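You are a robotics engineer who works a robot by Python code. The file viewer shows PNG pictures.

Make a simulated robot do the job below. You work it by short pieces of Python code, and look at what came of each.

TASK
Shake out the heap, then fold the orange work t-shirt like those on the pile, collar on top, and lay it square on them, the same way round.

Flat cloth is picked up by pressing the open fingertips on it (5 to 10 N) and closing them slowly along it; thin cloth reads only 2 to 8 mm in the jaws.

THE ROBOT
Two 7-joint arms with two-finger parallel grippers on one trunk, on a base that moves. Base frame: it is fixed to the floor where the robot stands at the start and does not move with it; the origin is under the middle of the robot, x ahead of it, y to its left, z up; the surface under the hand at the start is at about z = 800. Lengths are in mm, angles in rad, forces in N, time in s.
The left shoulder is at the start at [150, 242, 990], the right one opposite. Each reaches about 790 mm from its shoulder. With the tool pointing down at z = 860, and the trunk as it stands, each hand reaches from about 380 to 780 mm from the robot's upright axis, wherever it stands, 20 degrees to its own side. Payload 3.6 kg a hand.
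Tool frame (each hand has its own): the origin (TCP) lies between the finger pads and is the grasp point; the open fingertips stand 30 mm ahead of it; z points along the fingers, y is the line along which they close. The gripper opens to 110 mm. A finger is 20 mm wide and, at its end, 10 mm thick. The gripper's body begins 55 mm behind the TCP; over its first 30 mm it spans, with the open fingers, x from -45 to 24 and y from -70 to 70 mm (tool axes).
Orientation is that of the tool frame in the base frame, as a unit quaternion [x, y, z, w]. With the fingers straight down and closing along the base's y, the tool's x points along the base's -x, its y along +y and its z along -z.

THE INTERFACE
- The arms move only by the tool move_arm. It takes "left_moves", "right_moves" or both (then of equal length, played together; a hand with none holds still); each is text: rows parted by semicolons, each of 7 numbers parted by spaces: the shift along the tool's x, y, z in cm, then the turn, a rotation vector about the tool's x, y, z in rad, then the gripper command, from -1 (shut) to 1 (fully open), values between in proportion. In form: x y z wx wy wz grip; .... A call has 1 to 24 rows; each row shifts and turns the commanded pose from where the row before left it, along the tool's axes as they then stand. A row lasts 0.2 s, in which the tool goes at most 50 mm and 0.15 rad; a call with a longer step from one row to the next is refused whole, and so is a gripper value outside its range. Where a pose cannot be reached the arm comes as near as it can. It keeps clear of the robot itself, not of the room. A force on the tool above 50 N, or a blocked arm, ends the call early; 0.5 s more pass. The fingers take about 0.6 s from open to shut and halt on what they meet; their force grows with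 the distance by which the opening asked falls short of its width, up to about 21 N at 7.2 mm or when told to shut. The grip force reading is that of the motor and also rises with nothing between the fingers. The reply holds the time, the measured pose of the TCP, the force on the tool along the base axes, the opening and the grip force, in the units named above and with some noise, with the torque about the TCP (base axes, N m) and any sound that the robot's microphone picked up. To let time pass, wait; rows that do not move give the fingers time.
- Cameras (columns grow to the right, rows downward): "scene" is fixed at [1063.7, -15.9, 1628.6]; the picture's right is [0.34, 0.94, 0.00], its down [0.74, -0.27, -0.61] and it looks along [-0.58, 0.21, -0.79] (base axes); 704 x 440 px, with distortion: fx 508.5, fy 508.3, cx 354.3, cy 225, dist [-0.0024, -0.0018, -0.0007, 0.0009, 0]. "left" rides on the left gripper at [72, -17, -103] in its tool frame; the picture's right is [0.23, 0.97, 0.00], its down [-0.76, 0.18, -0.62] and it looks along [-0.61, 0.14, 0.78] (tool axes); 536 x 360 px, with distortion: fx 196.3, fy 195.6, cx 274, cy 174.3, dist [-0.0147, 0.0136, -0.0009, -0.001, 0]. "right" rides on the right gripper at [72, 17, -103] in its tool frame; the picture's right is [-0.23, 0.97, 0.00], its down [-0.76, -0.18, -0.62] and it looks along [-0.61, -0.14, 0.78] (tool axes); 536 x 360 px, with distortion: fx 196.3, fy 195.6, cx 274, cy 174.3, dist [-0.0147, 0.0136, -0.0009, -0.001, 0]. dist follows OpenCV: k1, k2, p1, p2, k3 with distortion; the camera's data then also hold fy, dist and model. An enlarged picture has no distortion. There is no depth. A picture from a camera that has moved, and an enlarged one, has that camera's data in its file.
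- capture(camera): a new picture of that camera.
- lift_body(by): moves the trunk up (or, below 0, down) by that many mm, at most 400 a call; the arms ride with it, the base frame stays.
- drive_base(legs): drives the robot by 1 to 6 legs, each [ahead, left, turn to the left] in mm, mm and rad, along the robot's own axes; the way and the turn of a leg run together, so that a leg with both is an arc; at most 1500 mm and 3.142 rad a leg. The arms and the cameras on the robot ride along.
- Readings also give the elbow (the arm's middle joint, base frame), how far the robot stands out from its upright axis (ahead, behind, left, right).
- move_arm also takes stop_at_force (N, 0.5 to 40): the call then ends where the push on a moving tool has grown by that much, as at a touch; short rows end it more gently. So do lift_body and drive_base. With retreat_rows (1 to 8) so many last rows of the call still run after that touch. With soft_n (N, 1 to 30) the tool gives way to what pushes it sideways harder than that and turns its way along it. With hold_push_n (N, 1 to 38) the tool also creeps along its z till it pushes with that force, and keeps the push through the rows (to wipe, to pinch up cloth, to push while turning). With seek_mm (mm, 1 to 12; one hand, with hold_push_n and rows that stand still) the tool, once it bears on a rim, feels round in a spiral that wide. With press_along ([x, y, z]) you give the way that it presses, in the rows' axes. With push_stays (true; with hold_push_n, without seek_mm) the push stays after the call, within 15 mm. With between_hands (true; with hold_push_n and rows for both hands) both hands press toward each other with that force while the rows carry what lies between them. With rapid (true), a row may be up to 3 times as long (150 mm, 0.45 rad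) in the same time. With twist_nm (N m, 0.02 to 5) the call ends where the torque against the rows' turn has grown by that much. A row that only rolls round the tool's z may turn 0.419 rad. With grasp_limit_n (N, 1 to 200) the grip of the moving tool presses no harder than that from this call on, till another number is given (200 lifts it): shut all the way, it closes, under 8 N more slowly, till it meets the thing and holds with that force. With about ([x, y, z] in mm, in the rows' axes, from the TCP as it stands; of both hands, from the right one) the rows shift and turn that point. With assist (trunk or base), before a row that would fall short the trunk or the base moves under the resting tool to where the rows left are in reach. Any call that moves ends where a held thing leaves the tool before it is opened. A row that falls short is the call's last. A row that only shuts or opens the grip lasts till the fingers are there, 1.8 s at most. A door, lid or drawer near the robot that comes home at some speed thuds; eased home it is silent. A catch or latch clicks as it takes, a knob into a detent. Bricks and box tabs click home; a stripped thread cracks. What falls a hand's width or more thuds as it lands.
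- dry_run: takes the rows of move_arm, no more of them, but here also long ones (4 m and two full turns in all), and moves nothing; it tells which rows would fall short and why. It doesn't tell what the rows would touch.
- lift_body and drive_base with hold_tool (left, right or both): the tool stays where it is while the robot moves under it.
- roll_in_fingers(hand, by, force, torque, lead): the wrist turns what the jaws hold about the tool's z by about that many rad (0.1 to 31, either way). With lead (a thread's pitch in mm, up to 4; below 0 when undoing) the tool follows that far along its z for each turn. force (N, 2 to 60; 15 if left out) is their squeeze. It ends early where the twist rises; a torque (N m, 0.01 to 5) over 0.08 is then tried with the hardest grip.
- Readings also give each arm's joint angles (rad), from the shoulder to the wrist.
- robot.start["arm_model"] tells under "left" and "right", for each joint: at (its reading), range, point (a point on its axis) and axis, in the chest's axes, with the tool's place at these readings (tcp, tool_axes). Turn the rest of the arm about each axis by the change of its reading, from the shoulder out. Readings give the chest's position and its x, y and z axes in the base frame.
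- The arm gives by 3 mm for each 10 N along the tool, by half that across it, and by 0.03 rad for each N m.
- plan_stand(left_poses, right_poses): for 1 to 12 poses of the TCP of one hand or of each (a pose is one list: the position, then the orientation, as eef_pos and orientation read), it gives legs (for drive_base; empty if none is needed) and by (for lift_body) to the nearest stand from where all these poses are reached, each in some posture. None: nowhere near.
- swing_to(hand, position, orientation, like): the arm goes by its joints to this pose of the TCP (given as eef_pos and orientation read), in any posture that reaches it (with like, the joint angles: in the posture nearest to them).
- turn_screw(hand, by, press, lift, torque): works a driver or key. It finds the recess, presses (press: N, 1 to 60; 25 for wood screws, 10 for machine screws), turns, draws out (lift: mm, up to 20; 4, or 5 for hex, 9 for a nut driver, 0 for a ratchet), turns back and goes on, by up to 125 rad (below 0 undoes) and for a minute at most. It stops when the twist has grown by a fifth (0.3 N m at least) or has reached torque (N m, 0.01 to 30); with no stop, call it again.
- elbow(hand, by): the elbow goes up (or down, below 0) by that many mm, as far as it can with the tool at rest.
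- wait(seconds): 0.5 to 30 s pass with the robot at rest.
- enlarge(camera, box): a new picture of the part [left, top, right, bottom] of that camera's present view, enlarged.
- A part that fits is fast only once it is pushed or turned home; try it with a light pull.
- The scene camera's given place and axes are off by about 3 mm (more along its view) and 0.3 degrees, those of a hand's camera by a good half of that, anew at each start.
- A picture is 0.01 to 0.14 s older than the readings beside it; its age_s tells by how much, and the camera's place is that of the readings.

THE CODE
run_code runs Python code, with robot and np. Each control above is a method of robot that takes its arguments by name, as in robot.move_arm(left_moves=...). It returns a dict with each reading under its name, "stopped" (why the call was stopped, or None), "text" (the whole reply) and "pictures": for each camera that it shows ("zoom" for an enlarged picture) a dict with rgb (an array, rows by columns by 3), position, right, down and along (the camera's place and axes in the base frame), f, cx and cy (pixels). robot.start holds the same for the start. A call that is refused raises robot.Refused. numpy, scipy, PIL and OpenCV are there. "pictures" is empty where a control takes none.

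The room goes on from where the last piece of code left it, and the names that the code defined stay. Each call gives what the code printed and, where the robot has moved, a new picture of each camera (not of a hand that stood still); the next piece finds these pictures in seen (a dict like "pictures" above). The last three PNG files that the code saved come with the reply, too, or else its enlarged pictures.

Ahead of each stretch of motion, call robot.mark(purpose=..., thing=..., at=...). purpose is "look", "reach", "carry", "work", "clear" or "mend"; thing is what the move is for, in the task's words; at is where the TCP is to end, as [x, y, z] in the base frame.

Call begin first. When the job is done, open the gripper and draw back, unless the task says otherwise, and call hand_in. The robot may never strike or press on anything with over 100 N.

Request:
begin()

```text
The code runs in /workdir/runs/start0.
time_s: 0.0
left_eef_pos: [342.4, 229.4, 1131.4]
left_orientation: [-0.002, 1.0, -0.004, 0.0]
left_force: [0.0, 0.0, 0.0]
left_torque: [0.0, 0.0, 0.0]
left_grip_width: 110.0
left_grasp_force: 0.1
left_joint angles: [2.896, 0.894, -1.45, 1.958, -1.813, 2.775, -2.998]
left_elbow: [273.9, 467.2, 1168.9]
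right_eef_pos: [445.7, -53.6, 1049.5]
right_orientation: [-0.003, 1.0, -0.001, 0.0]
right_force: [0.0, 0.0, 0.0]
right_torque: [0.0, 0.0, 0.0]
right_grip_width: 110.0
right_grasp_force: 0.0
right_joint angles: [2.627, 0.377, -1.546, 1.747, -1.625, 2.128, -2.45]
right_elbow: [383.0, -330.2, 1180.0]
trunk travel left (down, up): [-110.0, 653.0]
robot x, y, heading: [-0.5, 2.6, 0.001]
stands out: [510.0, 270.0, 530.0, 380.0]
chest position: [131.6, 0.0, 996.8]
chest axes: [[0.931, 0.0, -0.365], [0.0, 1.0, -0.0001], [0.365, 0.0001, 0.931]]
at 0 s; pictures: scene, right, left
```

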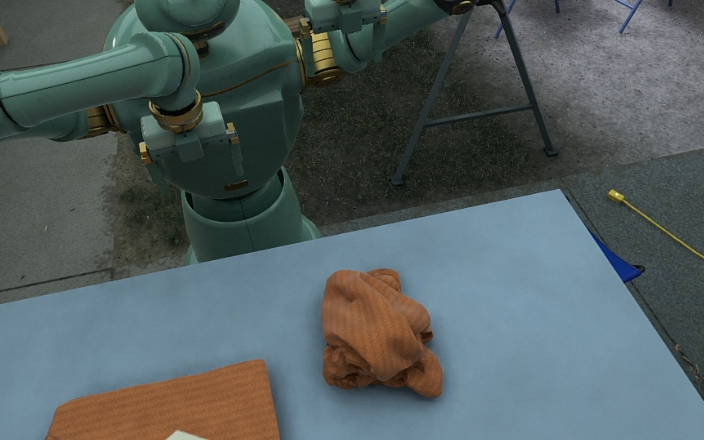

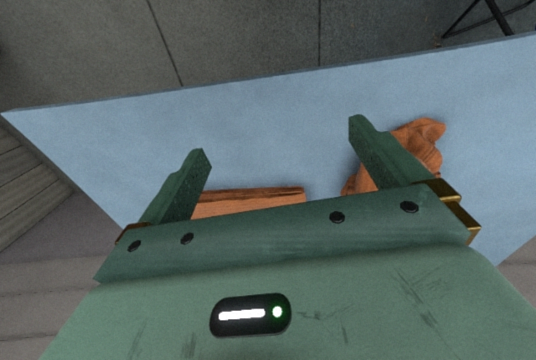

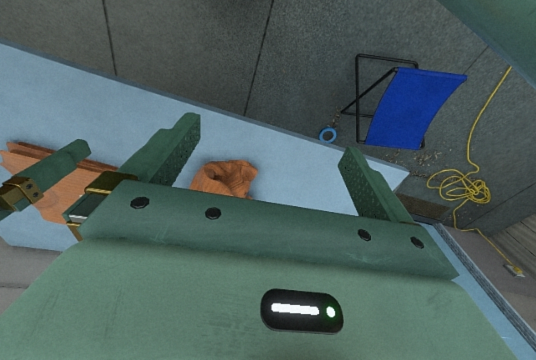

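```python
import numpy as np, cv2
from PIL import Image
S=robot.start
print(S.keys())
for k,v in S['pictures'].items():
    print(k,{a:(b if a!='rgb' else b.shape) for a,b in v.items()})
print(S['arm_model'])
def ray(p,u,v):
    x=(u-p['cx'])/p['f']; y=(v-p['cy'])/p.get('fy',p['f'])
    d=p.get('dist')
    if d is not None:
        K=np.array([[p['f'],0,p['cx']],[0,p.get('fy',p['f']),p['cy']],[0,0,1]])
        q=cv2.undistortPoints(np.array([[[u,v]]],float),K,np.array(d,float))[0,0]
        x,y=q
    return np.array(p['right'])*x+np.array(p['down'])*y+np.array(p['along'])
def hit(p,u,v,z=800):
    r=ray(p,u,v); o=np.array(p['position'])
    return o+r*(z-o[2])/r[2]
def proj(p,P):
    d=np.array(P,float)-np.array(p['position'])
    c=np.array([d@np.array(p['right']),d@np.array(p['down']),d@np.array(p['along'])])
    K=np.array([[p['f'],0,p['cx']],[0,p.get('fy',p['f']),p['cy']],[0,0,1]])
    q,_=cv2.projectPoints(c.reshape(-1,3),np.zeros(3),np.zeros(3),K,np.array(p.get('dist',[0,0,0,0,0]) if p.get('dist') is not None else [0]*5,float))
    return q[0,0]
sc=S['pictures']['scene']
for n,(u,v) in dict(tl=(0,304),tr=(560,189),r=(704,428),bl=(0,439),br=(703,439),pile1=(264,360),pile2=(57,406),pile3=(279,439),h1=(335,270),h2=(398,270),h3=(441,395),h4=(325,385)).items():
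    print(n,hit(sc,u,v).round())
pr=S['pictures']['right']
for n,(u,v) in dict(t1=(2,112),t2=(535,35),p1=(305,188),p2=(195,192),t3=(120,225)).items():
    print(n,hit(pr,u,v).round())
pl=S['pictures']['left']
for n,(u,v) in dict(t1=(0,42),t2=(410,172),p1=(8,143),t3=(0,243)).items():
    print(n,hit(pl,u,v).round())
e=robot.enlarge(camera='scene',box=[280,230,480,420])
e2=robot.enlarge(camera='scene',box=[20,320,320,440])
e3=robot.enlarge(camera='left',box=[0,110,160,260])
```

```text
dict_keys(['stopped', 'text', 'time_s', 'left_eef_pos', 'left_orientation', 'left_force', 'left_torque', 'left_grip_width', 'left_grasp_force', 'left_joint angles', 'left_elbow', 'right_eef_pos', 'right_orientation', 'right_force', 'right_torque', 'right_grip_width', 'right_grasp_force', 'right_joint angles', 'right_elbow', 'trunk travel left (down, up)', 'robot x, y, heading', 'stands out', 'chest position', 'chest axes', 'pictures', 'arm_model'])
scene {'position': array([1063.7,  -15.9, 1628.6]), 'right': array([0.3392, 0.9407, 0.    ]), 'down': array([ 0.7424, -0.2676, -0.6142]), 'along': array([-0.5778,  0.2083, -0.7891]), 'f': 508.5, 'cx': 354.3, 'cy': 225.0, 'fy': 508.3, 'dist': array([-0.0024, -0.0018, -0.0007,  0.0009,  0.    ]), 'model': 'radial', 'age_s': 0.111, 'rgb': (440, 704, 3)}
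right {'position': array([ 372.9,  -37.3, 1152.5]), 'right': array([ 0.2229,  0.9749, -0.0013]), 'down': array([ 0.7627, -0.1735,  0.623 ]), 'along': array([ 0.6071, -0.1399, -0.7822]), 'f': 196.3, 'cx': 274.0, 'cy': 174.3, 'fy': 195.6, 'dist': array([-0.0147,  0.0136, -0.0009, -0.001 ,  0.    ]), 'model': 'radial', 'age_s': 0.109, 'rgb': (360, 536, 3)}
left {'position': array([ 269.4,  213.7, 1234.6]), 'right': array([-0.23  ,  0.9732, -0.0054]), 'down': array([0.7616, 0.1834, 0.6216]), 'along': array([ 0.6059,  0.1388, -0.7833]), 'f': 196.3, 'cx': 274.0, 'cy': 174.3, 'fy': 195.6, 'dist': array([-0.0147,  0.0136, -0.0009, -0.001 ,  0.    ]), 'model': 'radial', 'age_s': 0.119, 'rgb': (360, 536, 3)}
{'left': {'at': [2.8948, 0.89378, -1.45107, 1.95739, -1.81305, 2.77595, -2.99813], 'range': [[-1.15192, 2.96706], [-0.40143, 2.56563], [-2.56563, 2.56563], [0.03491, 2.51327], [-2.86234, 2.86234], [-2.86234, 2.86234], [-3.00197, 3.00197]], 'point': [[19.2, 173.6, 0.1], [19.2, 241.6, 0.1], [33.5, 314.6, 57.0], [69.0, 466.7, 212.4], [74.8, 400.7, 282.8], [76.7, 230.3, 379.4], [96.8, 230.0, 328.2]], 'axis': [[0.0, -1.0, -0.0001], [-0.9699, -0.0001, 0.2436], [-0.1526, -0.7794, -0.6076], [0.9856, -0.0748, -0.1515], [-0.0097, 0.87, -0.4929], [-0.0678, 0.8604, 0.5052], [-0.3653, 0.006, 0.9309]], 'slides': [False, False, False, False, False, False, False], 'tcp': [146.1, 229.2, 202.5], 'tool_axes': [[-0.9309, -0.0029, -0.3653], [-0.0005, 1.0, -0.0066], [0.3653, -0.006, -0.9309]]}, 'right': {'at': [2.62742, 0.37734, -1.54706, 1.74725, -1.62438, 2.12686, -2.44992], 'range': [[-1.15192, 2.96706], [-0.40143, 2.56563], [-2.56563, 2.56563], [0.03491, 2.51327], [-2.86234, 2.86234], [-2.86234, 2.86234], [-3.00197, 3.00197]], 'point': [[19.3, -173.8, 0.1], [19.3, -241.8, 0.1], [62.0, -276.3, 75.9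], [166.4, -329.7, 262.4], [187.5, -245.2, 304.4], [202.7, -53.4, 340.7], [222.8, -53.5, 289.5]], 'axis': [[0.0, -1.0, -0.0001], [0.871, 0.0001, -0.4912], [0.4567, -0.3686, 0.8097], [-0.8751, -0.0221, 0.4835], [0.0776, 0.9796, 0.1853], [-0.3337, 0.6637, -0.6695], [0.3656, -0.0015, -0.9308]], 'slides': [False, False, False, False, False, False, False], 'tcp': [272.2, -53.7, 163.9], 'tool_axes': [[-0.9308, -0.0045, -0.3656], [-0.0036, 1.0, -0.003], [0.3656, -0.0015, -0.9308]]}}
tl [ 409. -476.  800.]
tr [516. 659. 800.]
r [1026.  583.  800.]
bl [ 668. -461.  800.]
br [1039.  570.  800.]
pile1 [680. -42. 800.]
pile2 [ 644. -377.  800.]
pile3 [815. -51. 800.]
h1 [548. 130. 800.]
h2 [589. 245. 800.]
h3 [838. 217. 800.]
h4 [757.  43. 800.]
t1 [ 398. -545.  800.]
t2 [480. 323. 800.]
p1 [705. -36. 800.]
p2 [ 658. -304.  800.]
t3 [ 732. -579.  800.]
t1 [ 424. -260.  800.]
t2 [509. 660. 800.]
p1 [ 664. -374.  800.]
t3 [1182. -653.  800.]
at 0 s; pictures: 002_zoom.png, 003_zoom.png, 004_zoom.png
```

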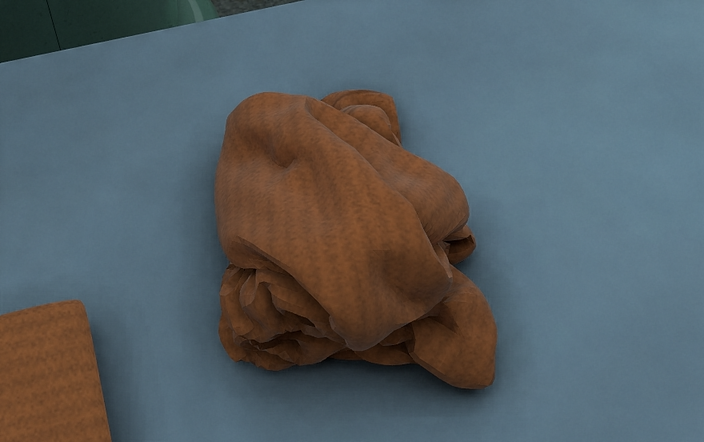

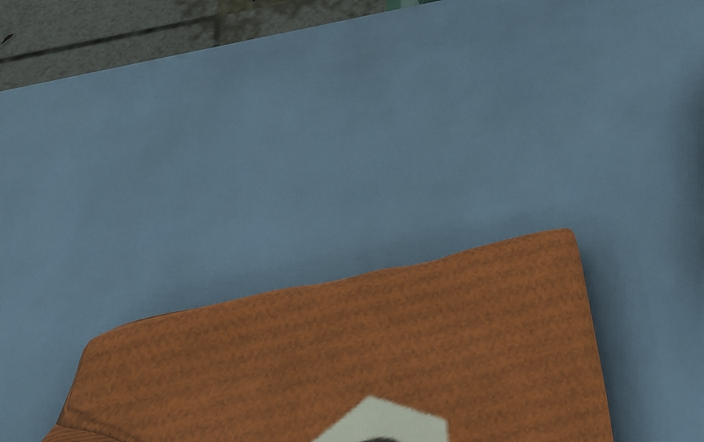

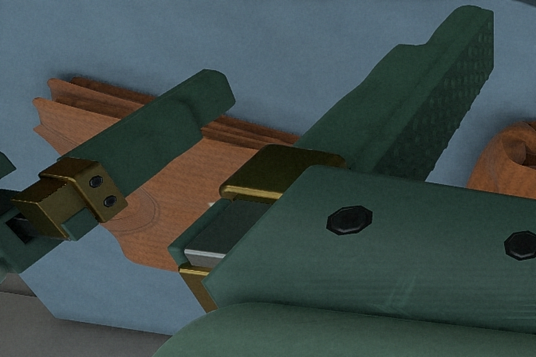

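```python
def bright(rgb,g=0.7,gain=1.0):
    return (255*np.clip(gain*(rgb/255.0),0,1)**g).astype(np.uint8)
def Z(cam,box):
    r=robot.enlarge(camera=cam,box=[int(b) for b in box])
    return r['pictures']['zoom']
a=Z('scene',[315,260,445,341]); b=Z('scene',[315,325,445,406])
Image.fromarray(bright(np.vstack([a['rgb'],b['rgb']]),0.7,1.3)).resize((1056,1320),Image.LANCZOS).save('a.png')
c=Z('left',[180,140,270,205]); d=Z('right',[330,105,460,200])
Image.fromarray(bright(c['rgb'],0.7,1.3)).save('b.png')
Image.fromarray(bright(d['rgb'],0.7,1.3)).save('c.png')
print(c['rgb'].shape,d['rgb'].shape,a.keys())
```

```text
(357, 536, 3) (357, 536, 3) dict_keys(['position', 'right', 'down', 'along', 'f', 'cx', 'cy', 'age_s', 'rgb'])
at 0 s; pictures: a.png, b.png, c.png
```

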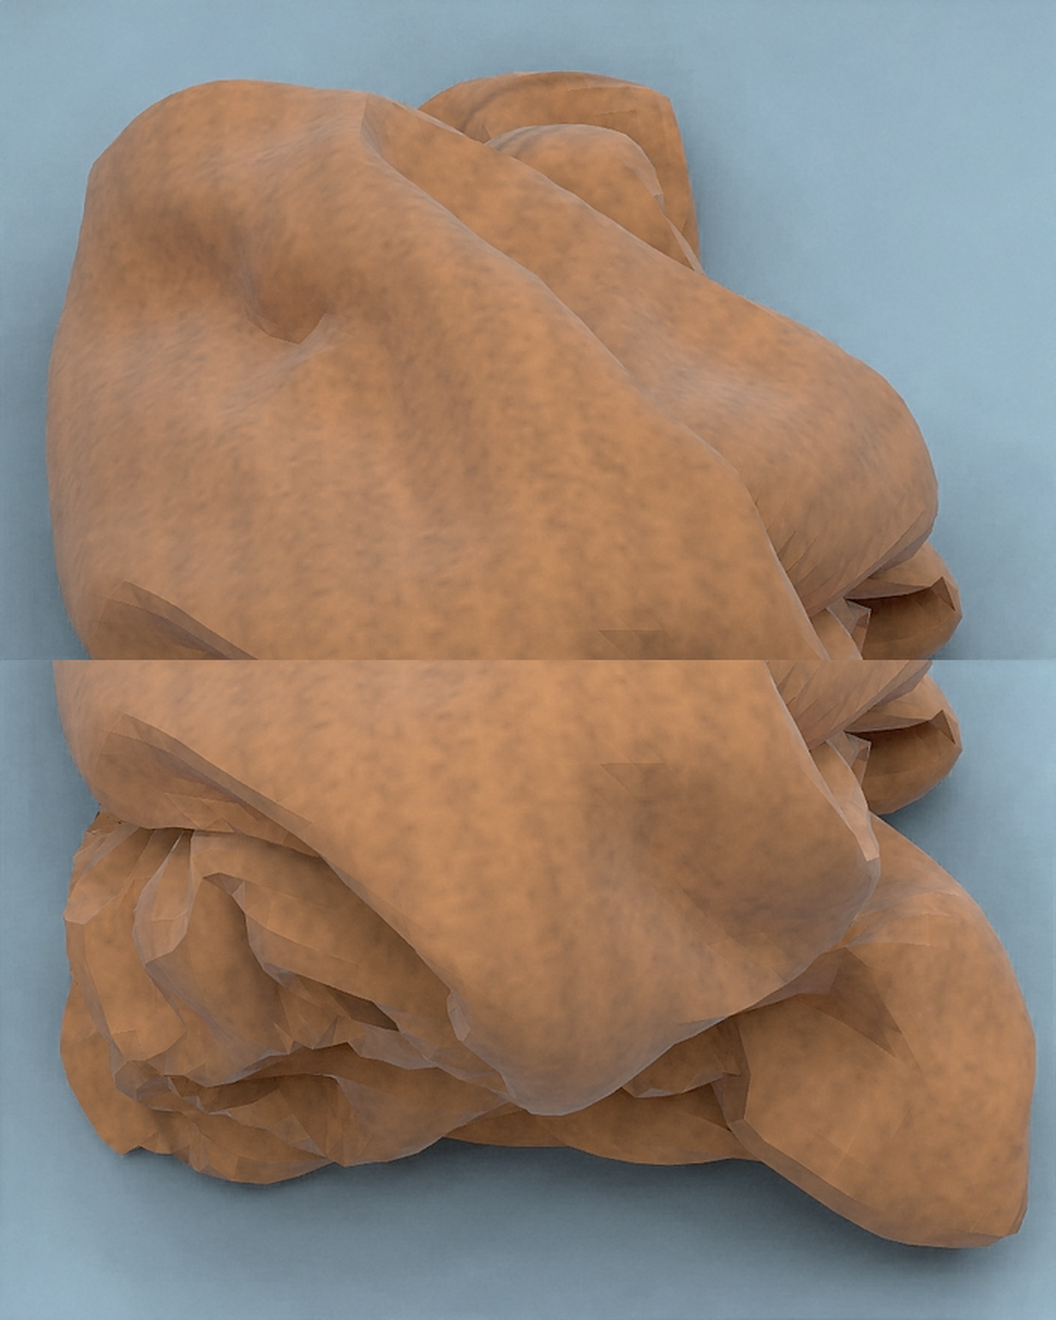

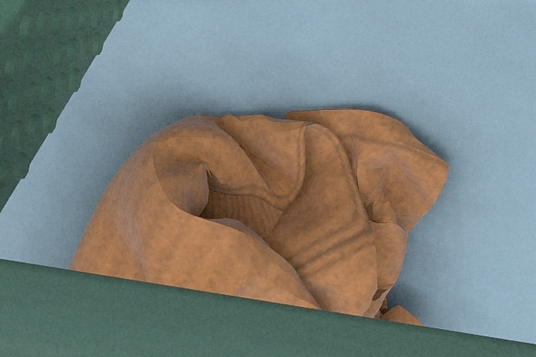

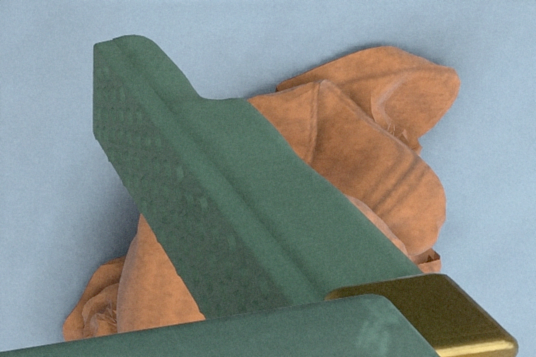

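```python
def enh(rgb,scale=2,clip=2.5):
    lab=cv2.cvtColor(rgb,cv2.COLOR_RGB2LAB)
    lab[...,0]=cv2.createCLAHE(clipLimit=clip,tileGridSize=(4,4)).apply(lab[...,0])
    o=cv2.cvtColor(lab,cv2.COLOR_LAB2RGB)
    return cv2.resize(o,None,fx=scale,fy=scale,interpolation=cv2.INTER_CUBIC)
def avg(cam,box,n=4):
    ps=[Z(cam,box) for i in range(n)]
    p=dict(ps[0]); p['rgb']=np.mean([q['rgb'] for q in ps],0).astype(np.uint8); return p
c=avg('left',[185,150,265,204]); d=avg('right',[370,108,455,165]); a=avg('scene',[315,255,430,327])
Image.fromarray(enh(c['rgb'],2.5)).save('a.png')
Image.fromarray(enh(d['rgb'],2.5)).save('b.png')
Image.fromarray(enh(a['rgb'],2)).save('c.png')
```

```text
at 0 s; pictures: a.png, b.png, c.png
```

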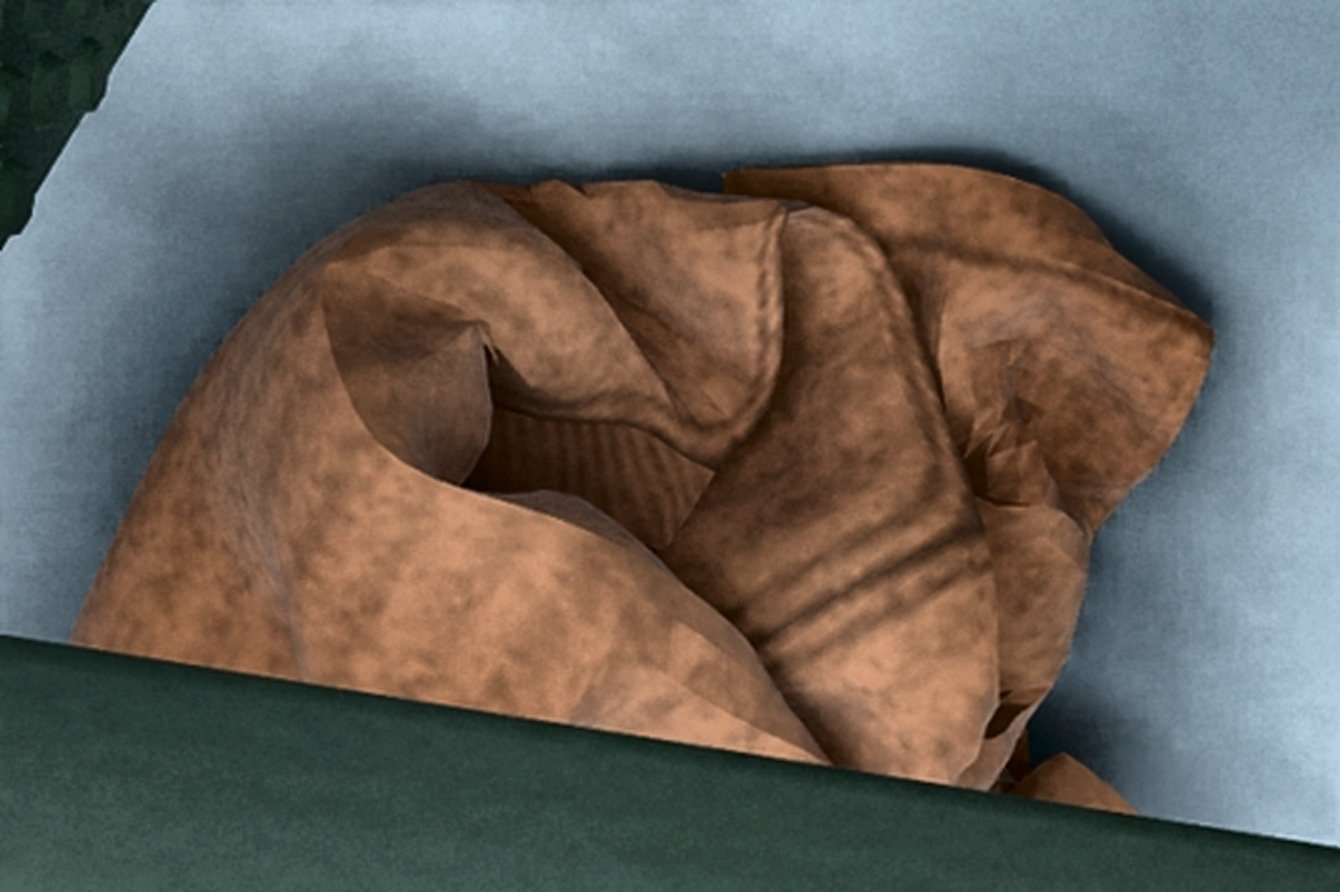

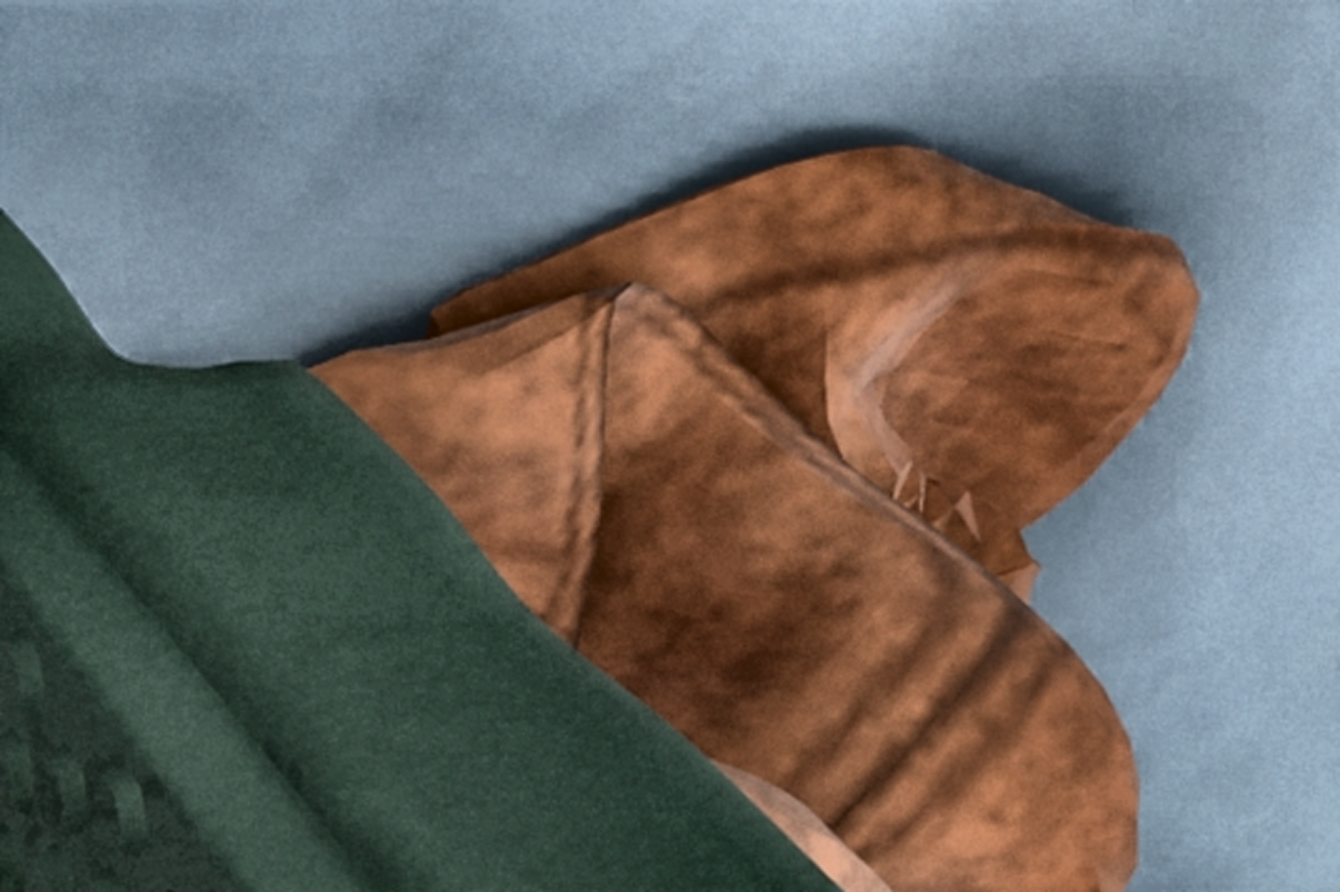

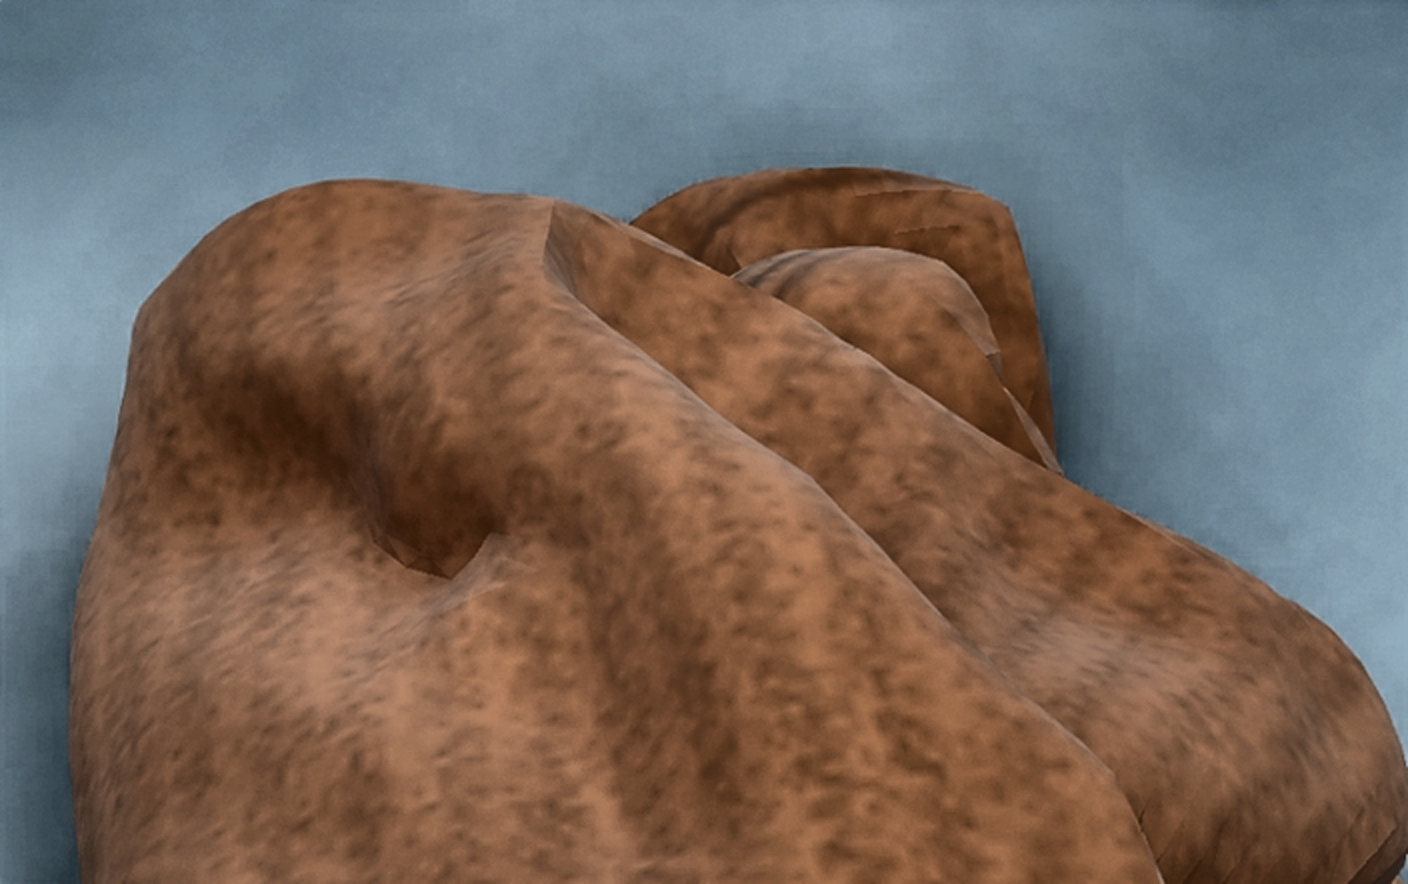

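```python
from scipy.spatial.transform import Rotation as Rot, Slerp
from scipy.interpolate import CubicSpline, PchipInterpolator
np.set_printoptions(suppress=True,precision=3,linewidth=160)
def tri(*obs):
    A=np.zeros((3,3));b=np.zeros(3);L=[]
    for p,u,v in obs:
        r=ray(p,u,v);r=r/np.linalg.norm(r);o=np.array(p['position']);M=np.eye(3)-np.outer(r,r);A+=M;b+=M@o;L.append((M,o))
    X=np.linalg.solve(A,b)
    return X.round(1),[round(float(np.linalg.norm(M@(X-o))),1) for M,o in L]
print('shoulder',tri((c,797/2.5,205/2.5),(d,628/2.5,287/2.5)))
print('sleeve corner',tri((c,725/2.5,173/2.5),(d,432/2.5,312/2.5)))
print('sleeve tip',tri((c,1212/2.5,330/2.5),(d,1185/2.5,255/2.5),(a,1008/2,207/2)))
print('wrinkle end',tri((c,975/2.5,535/2.5),(d,1025/2.5,615/2.5)))
print('seam mid',tri((c,775/2.5,385/2.5),(d,580/2.5,640/2.5)))
# table corner & edges
def edge_pts(p,pts,z): return np.array([hit(p,u,v,z) for u,v in pts])
print('table corner',tri((sc,560,189),(pl,410,172)))
for cam,box in (('scene',[520,165,620,228]),('left',[370,145,450,199])):
    q=Z(cam,box); Image.fromarray(q['rgb']).save(cam+'_c.png'); globals()['tc_'+cam]=q
```

```text
shoulder (array([582.2, 173.9, 812.2]), [0.4, 0.4])
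sleeve corner (array([590. , 160.2, 796.7]), [0.5, 0.5])
sleeve tip (array([596.2, 241.8, 806. ]), [1.4, 0.3, 1.6])
wrinkle end (array([620.5, 211.1, 839.3]), [0.5, 0.5])
seam mid (array([625.6, 174.2, 813.4]), [4.9, 4.9])
table corner (array([511.5, 664.7, 794.2]), [0.7, 0.7])
at 0 s; pictures: scene_c.png, left_c.png
```

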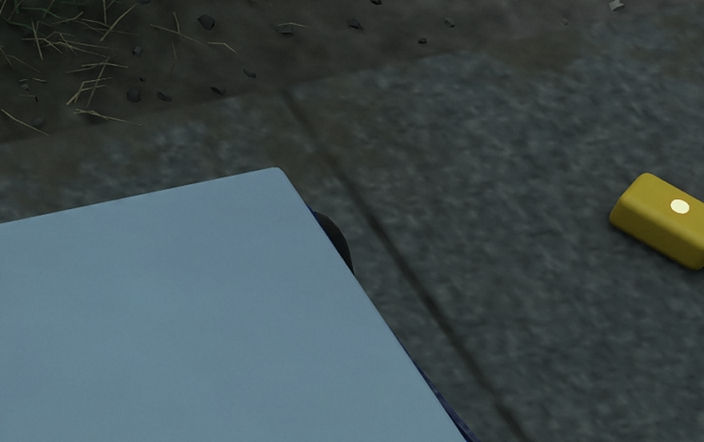

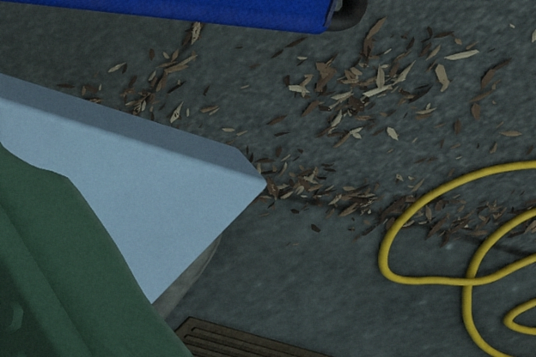

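```python
print('corner',tri((tc_scene,278,168),(tc_left,265,183)))
print('peak',tri((c,330/2.5,270/2.5),(a,555/2,205/2)))
ST={'r':S}
def upd(r):
    ST['r']=r; return r
def pose(h):
    r=ST['r']; return np.array(r[h+'_eef_pos'],float),Rot.from_quat(r[h+'_orientation'])
GR={'left':1.0,'right':1.0}
def gcmd(w): return float(np.clip(w/55.0-1,-1,1))
R0=Rot.from_quat([0,1,0,0])
def ori(yaw=0,tilt=0,side=0):
    # degrees: yaw about base z (left +), tilt: fingers lean to the hand's own forward, side: fingers lean to its left
    return Rot.from_euler('z',yaw,degrees=True)*Rot.from_euler('x',side,degrees=True)*Rot.from_euler('y',-tilt,degrees=True)*R0
def prof(n,ease=True):
    if not ease or n<4: return np.arange(1,n+1)/n
    k=min(3,n//3); v=np.ones(n)
    for i in range(k): v[i]=v[n-1-i]=(i+1)/(k+1)
    return np.cumsum(v)/v.sum()
def sample(h,wps,n,ease=True,knots=None):
    p0,r0=pose(h)
    P=[p0];Q=[r0];G=[GR[h]]
    for w in wps:
        P.append(np.array(w[0],float)); Q.append(w[1] if len(w)>1 and w[1] is not None else Q[-1]); G.append(w[2] if len(w)>2 and w[2] is not None else G[-1])
    P=np.array(P)
    if knots is None:
        dd=[max(np.linalg.norm(P[i+1]-P[i]),(Q[i].inv()*Q[i+1]).magnitude()*333,1e-3) for i in range(len(P)-1)]
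        t=np.r_[0,np.cumsum(dd)]
    else: t=np.r_[0,knots].astype(float)
    t=t/t[-1]; s=np.clip(prof(n,ease),0,1)
    pp=PchipInterpolator(t,P)(s) if len(P)>2 else P[0]+s[:,None]*(P[1]-P[0])
    qq=Slerp(t,Rot.concatenate(Q))(s); gg=np.interp(s,t,G)
    return [(pp[i],qq[i],gg[i]) for i in range(n)]
def rows_of(h,sam):
    p,r=pose(h); out=[]
    for q,s,g in sam:
        out.append(np.r_[r.inv().apply(q-p)/10,(r.inv()*s).as_rotvec(),g]); p,r=q,s
    return np.array(out)
def txt(rows): return '; '.join(' '.join('%.4f'%x for x in r) for r in rows)
def build(left=None,right=None,n=None,vmax=45,wmax=0.135,ease=True,knots=None,pad=0):
    H={k:v for k,v in (('left',left),('right',right)) if v}
    for m in ([n] if n else range(1,200)):
        R={h:rows_of(h,sample(h,w,m,ease,knots)) for h,w in H.items()}
        if n or all(np.linalg.norm(r[:,:3],axis=1).max()*10<=vmax and np.linalg.norm(r[:,3:6],axis=1).max()<=wmax for r in R.values()): break
    if pad: R={h:np.vstack([r]+[np.r_[np.zeros(6),r[-1,6]]]*pad) for h,r in R.items()}
    return R
def show(r):
    s='t=%.1f stopped=%s'%(r['time_s'],r['stopped'])
    for h in ('left','right'):
        R=Rot.from_quat(r[h+'_orientation']).as_matrix()
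        s+='\n %s p=%s z=%s y=%s F=%s w=%.1f gf=%.1f q=%s'%(h,np.array(r[h+'_eef_pos']),R[:,2].round(2),R[:,1].round(2),np.array(r[h+'_force']),r[h+'_grip_width'],r[h+'_grasp_force'],np.array(r[h+'_joint angles']).round(2))
    s+='\n base %s chest %s trunk %s'%(r.get('robot x, y, heading'),r.get('chest position'),r.get('trunk travel left (down, up)'))
    extra=[l for l in r['text'].split('\n') if not any(l.startswith(k) for k in ('time_s','left_','right_','trunk travel','robot x','stands out','chest '))]
    print(s, '\n',' | '.join(extra))
def dry(**k):
    R=build(**k); n=len(next(iter(R.values())))
    if n>24: k=dict(k); k['n']=24; R=build(**k)
    r=robot.dry_run(**{h+'_moves':txt(v) for h,v in R.items()}); print(n,'rows:',r['text']); return r
def run(R,quiet=False,**kw):
    n=len(next(iter(R.values()))); parts=int(np.ceil(n/24)); idx=np.array_split(np.arange(n),parts)
    for ii in idx:
        r=upd(robot.move_arm(**{h+'_moves':txt(v[ii]) for h,v in R.items()},**kw))
        for h,v in R.items(): GR[h]=float(v[ii[-1],6])
        if r['stopped']: break
    if not quiet: show(r)
    return r
def go(left=None,right=None,n=None,vmax=45,wmax=0.135,ease=True,knots=None,pad=0,**kw):
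    return run(build(left,right,n,vmax,wmax,ease,knots,pad),**kw)
Lw=[([470,195,1060],ori(0,3),0.5),([580,176,965],ori(0,5),gcmd(50))]
Rw=[([605,-237,1162],ori(0,22))]
dry(left=Lw,right=Rw)
```

```text
corner (array([512.6, 661.8, 796.7]), [0.9, 0.9])
peak (array([590.6, 137.5, 851.7]), [27.1, 27.1])
10 rows: right hand would fall short: row 8, 9 (row 8: joint 1, 7 at its end (1 is at the shoulder); short by 31.0 mm and 0.035 rad; another posture of the arm reaches the last pose; with assist the robot looks for a place from which the rows are in reach)
at 0 s; pictures: scene
```

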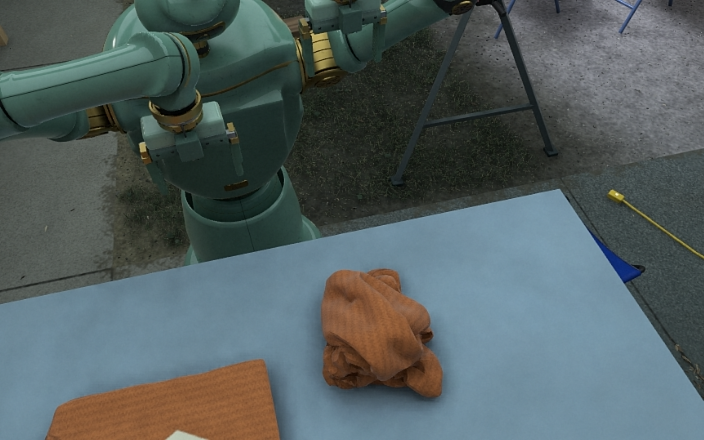

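```python
AM=S['arm_model']
from scipy.optimize import least_squares
def chest():
    r=ST['r']; return np.array(r['chest position'],float),np.array(r['chest axes'],float).T
def fk(h,q,ch=None):
    m=AM[h]; cp,cR=ch or chest()
    R=np.eye(3);t=np.zeros(3);pts=[]
    for i in range(7):
        a=np.array(m['axis'][i]);a=a/np.linalg.norm(a);p=np.array(m['point'][i])
        pts.append(cp+cR@(R@p+t))
        Ri=Rot.from_rotvec(a*(q[i]-m['at'][i])).as_matrix()
        t=R@(p-Ri@p)+t; R=R@Ri
    T=np.array(m['tool_axes']).T
    return cp+cR@(R@np.array(m['tcp'])+t), cR@R@T, np.array(pts)
for h in ('left','right'):
    p,R,pts=fk(h,S[h+'_joint angles']); print(p,R.round(2),pts.round())
def ik(h,p,R,q0,ch=None,w=0.5):
    rg=np.array(AM[h]['range']); q0=np.clip(q0,rg[:,0]+1e-3,rg[:,1]-1e-3)
    def f(q):
        a,b,_=fk(h,q,ch); return np.r_[a-p,300*Rot.from_matrix(R.as_matrix().T@b).as_rotvec(),w*(q-q0)]
    s=least_squares(f,q0,bounds=(rg[:,0],rg[:,1])); return s.x,np.linalg.norm(s.fun[:6])
for Rw in ([([620,-237,1110],ori(0,22))],[([620,-220,1120],ori(15,22))],[([620,-220,1120],ori(-15,22))],[([640,-220,1100],ori(0,15))]):
    r=robot.dry_run(**{h+'_moves':txt(v) for h,v in build(left=Lw,right=Rw).items()}); print(r['text'])
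print(robot.plan_stand(left_poses=[[590,174,830,0,1,0,0]])['text'])
print(robot.plan_stand(left_poses=[[600,174,1650]+list(ori(0,60).as_quat())])['text'])
print(robot.plan_stand(left_poses=[[600,174,1650]+list(ori(0,0).as_quat())])['text'])
print(robot.plan_stand(left_poses=[[1000,174,830]+list(ori(0,0).as_quat())])['text'])
```

```text
[ 341.313  229.196 1132.254] [[-1.   -0.    0.  ]
 [-0.    1.   -0.01]
 [-0.   -0.01 -1.  ]] [[ 150.  174.  990.]
 [ 150.  242.  990.]
 [ 184.  315. 1038.]
 [ 273.  467. 1169.]
 [ 304.  401. 1233.]
 [ 341.  230. 1322.]
 [ 341.  230. 1267.]]
[ 444.701  -53.583 1050.182] [[-1. -0.  0.]
 [-0.  1. -0.]
 [-0. -0. -1.]] [[ 150. -174.  990.]
 [ 150. -242.  990.]
 [ 217. -276. 1045.]
 [ 382. -330. 1180.]
 [ 417. -245. 1212.]
 [ 445.  -53. 1240.]
 [ 445.  -53. 1185.]]
every row is in reach
right hand would fall short: row 7, 8, 9, 10 (row 7: joint 7 at its end (1 is at the shoulder); short by 34.0 mm and 0.07 rad; another posture of the arm reaches the last pose; with assist the robot looks for a place from which the rows are in reach)
every row is in reach
right hand would fall short: row 8, 9 (row 8: joint 7 at its end (1 is at the shoulder); short by 27.0 mm and 0.017 rad; another posture of the arm reaches the last pose; with assist the robot looks for a place from which the rows are in reach)
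legs: []
by: 0.0
legs: []
by: 500.0
legs: [[225.0, 0.0, 0.0]]
by: 600.0
legs: [[300.0, 0.0, 0.0], [0.0, 0.0, -0.524]]
by: 100.0
at 0 s; pictures: scene
```

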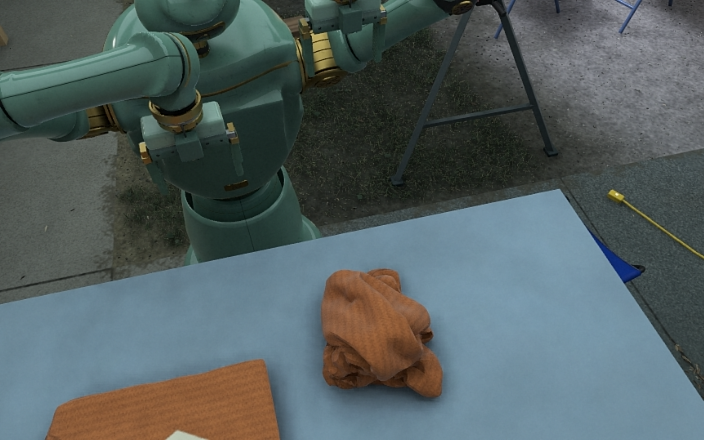

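```python
Rw=[([622,-237,1110],ori(-5,24))]
r=robot.dry_run(**{h+'_moves':txt(v) for h,v in build(left=Lw,right=Rw).items()}); print(r['text'])
if 'every row' in r['text']:
    robot.mark(purpose='reach',thing='shoulder of the orange t-shirt in the heap',at=[580,176,965])
    r=go(left=Lw,right=Rw)
```

```text
every row is in reach
t=3.6 stopped=None
 left p=[579.5 175.4 966.2] z=[ 0.09 -0.   -1.  ] y=[ 0.  1. -0.] F=[ 0.  -0.1  0.1] w=49.0 gf=0.0 q=[ 2.32  0.64 -1.55  1.66 -2.08  2.16 -2.85]
 right p=[ 621.  -237.6 1109.9] z=[ 0.4  -0.03 -0.91] y=[0.09 1.   0.  ] F=[-0.1  0.2  0. ] w=110.0 gf=0.1 q=[ 2.74  0.65 -1.82  1.43 -1.95  1.99 -2.96]
 base [-0.5, 2.6, 0.001] chest [132.1, -0.2, 996.2] trunk [-110.0, 653.0] 
 left joints allow a turn about the tool's z of: [0.175, -6.283] | right joints allow a turn about the tool's z of: [6.283, 0.0]
at 4 s; pictures: scene, right, left
```

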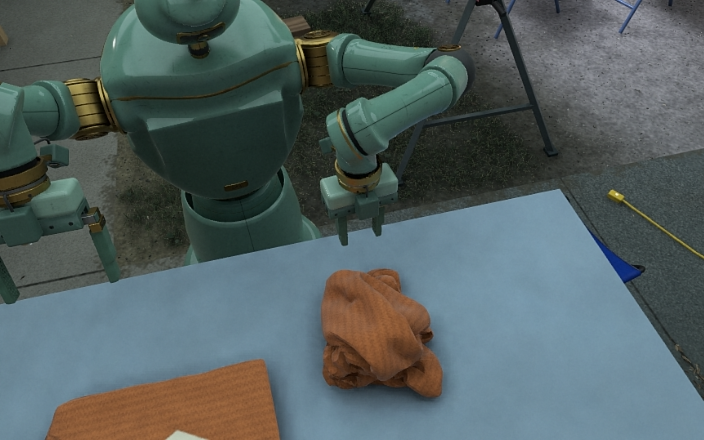

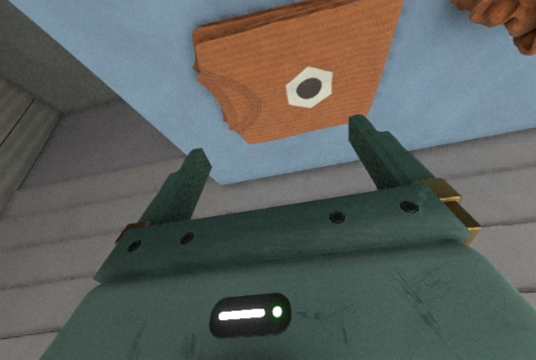

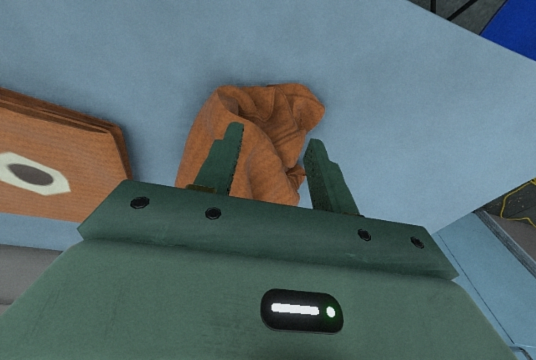

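```python
P1={k:dict(v) for k,v in seen.items()}
pz=avg('right',[180,0,410,154],3); Image.fromarray(enh(pz['rgb'],2.5,1.5)).save('a.png')
pz2=avg('right',[180,10,290,84],3); pz3=avg('left',[0,75,140,169],3)
Image.fromarray(np.vstack([enh(pz2['rgb'],2,2),enh(pz3['rgb'],2,2)])).save('b.png')
hz=avg('left',[205,70,335,157],3); Image.fromarray(enh(hz['rgb'],2.5,2)).save('c.png')
for n,(u,v) in dict(farR=(220,184),far2=(535,127),rside=(8,0)).items(): print(n,hit(P1['right'],u,v,797).round())
for n,(u,v) in dict(farL=(436,233),l2=(535,178),near=(410,0),near2=(535,60)).items(): print(n,hit(P1['left'],u,v,797).round())
```

```text
farR [1178. -622.  797.]
far2 [1296.  527.  797.]
rside [ 546. -567.  797.]
farL [844. 658. 797.]
l2 [638. 671. 797.]
near [477. 288. 797.]
near2 [493. 462. 797.]
at 4 s; pictures: a.png, b.png, c.png
```

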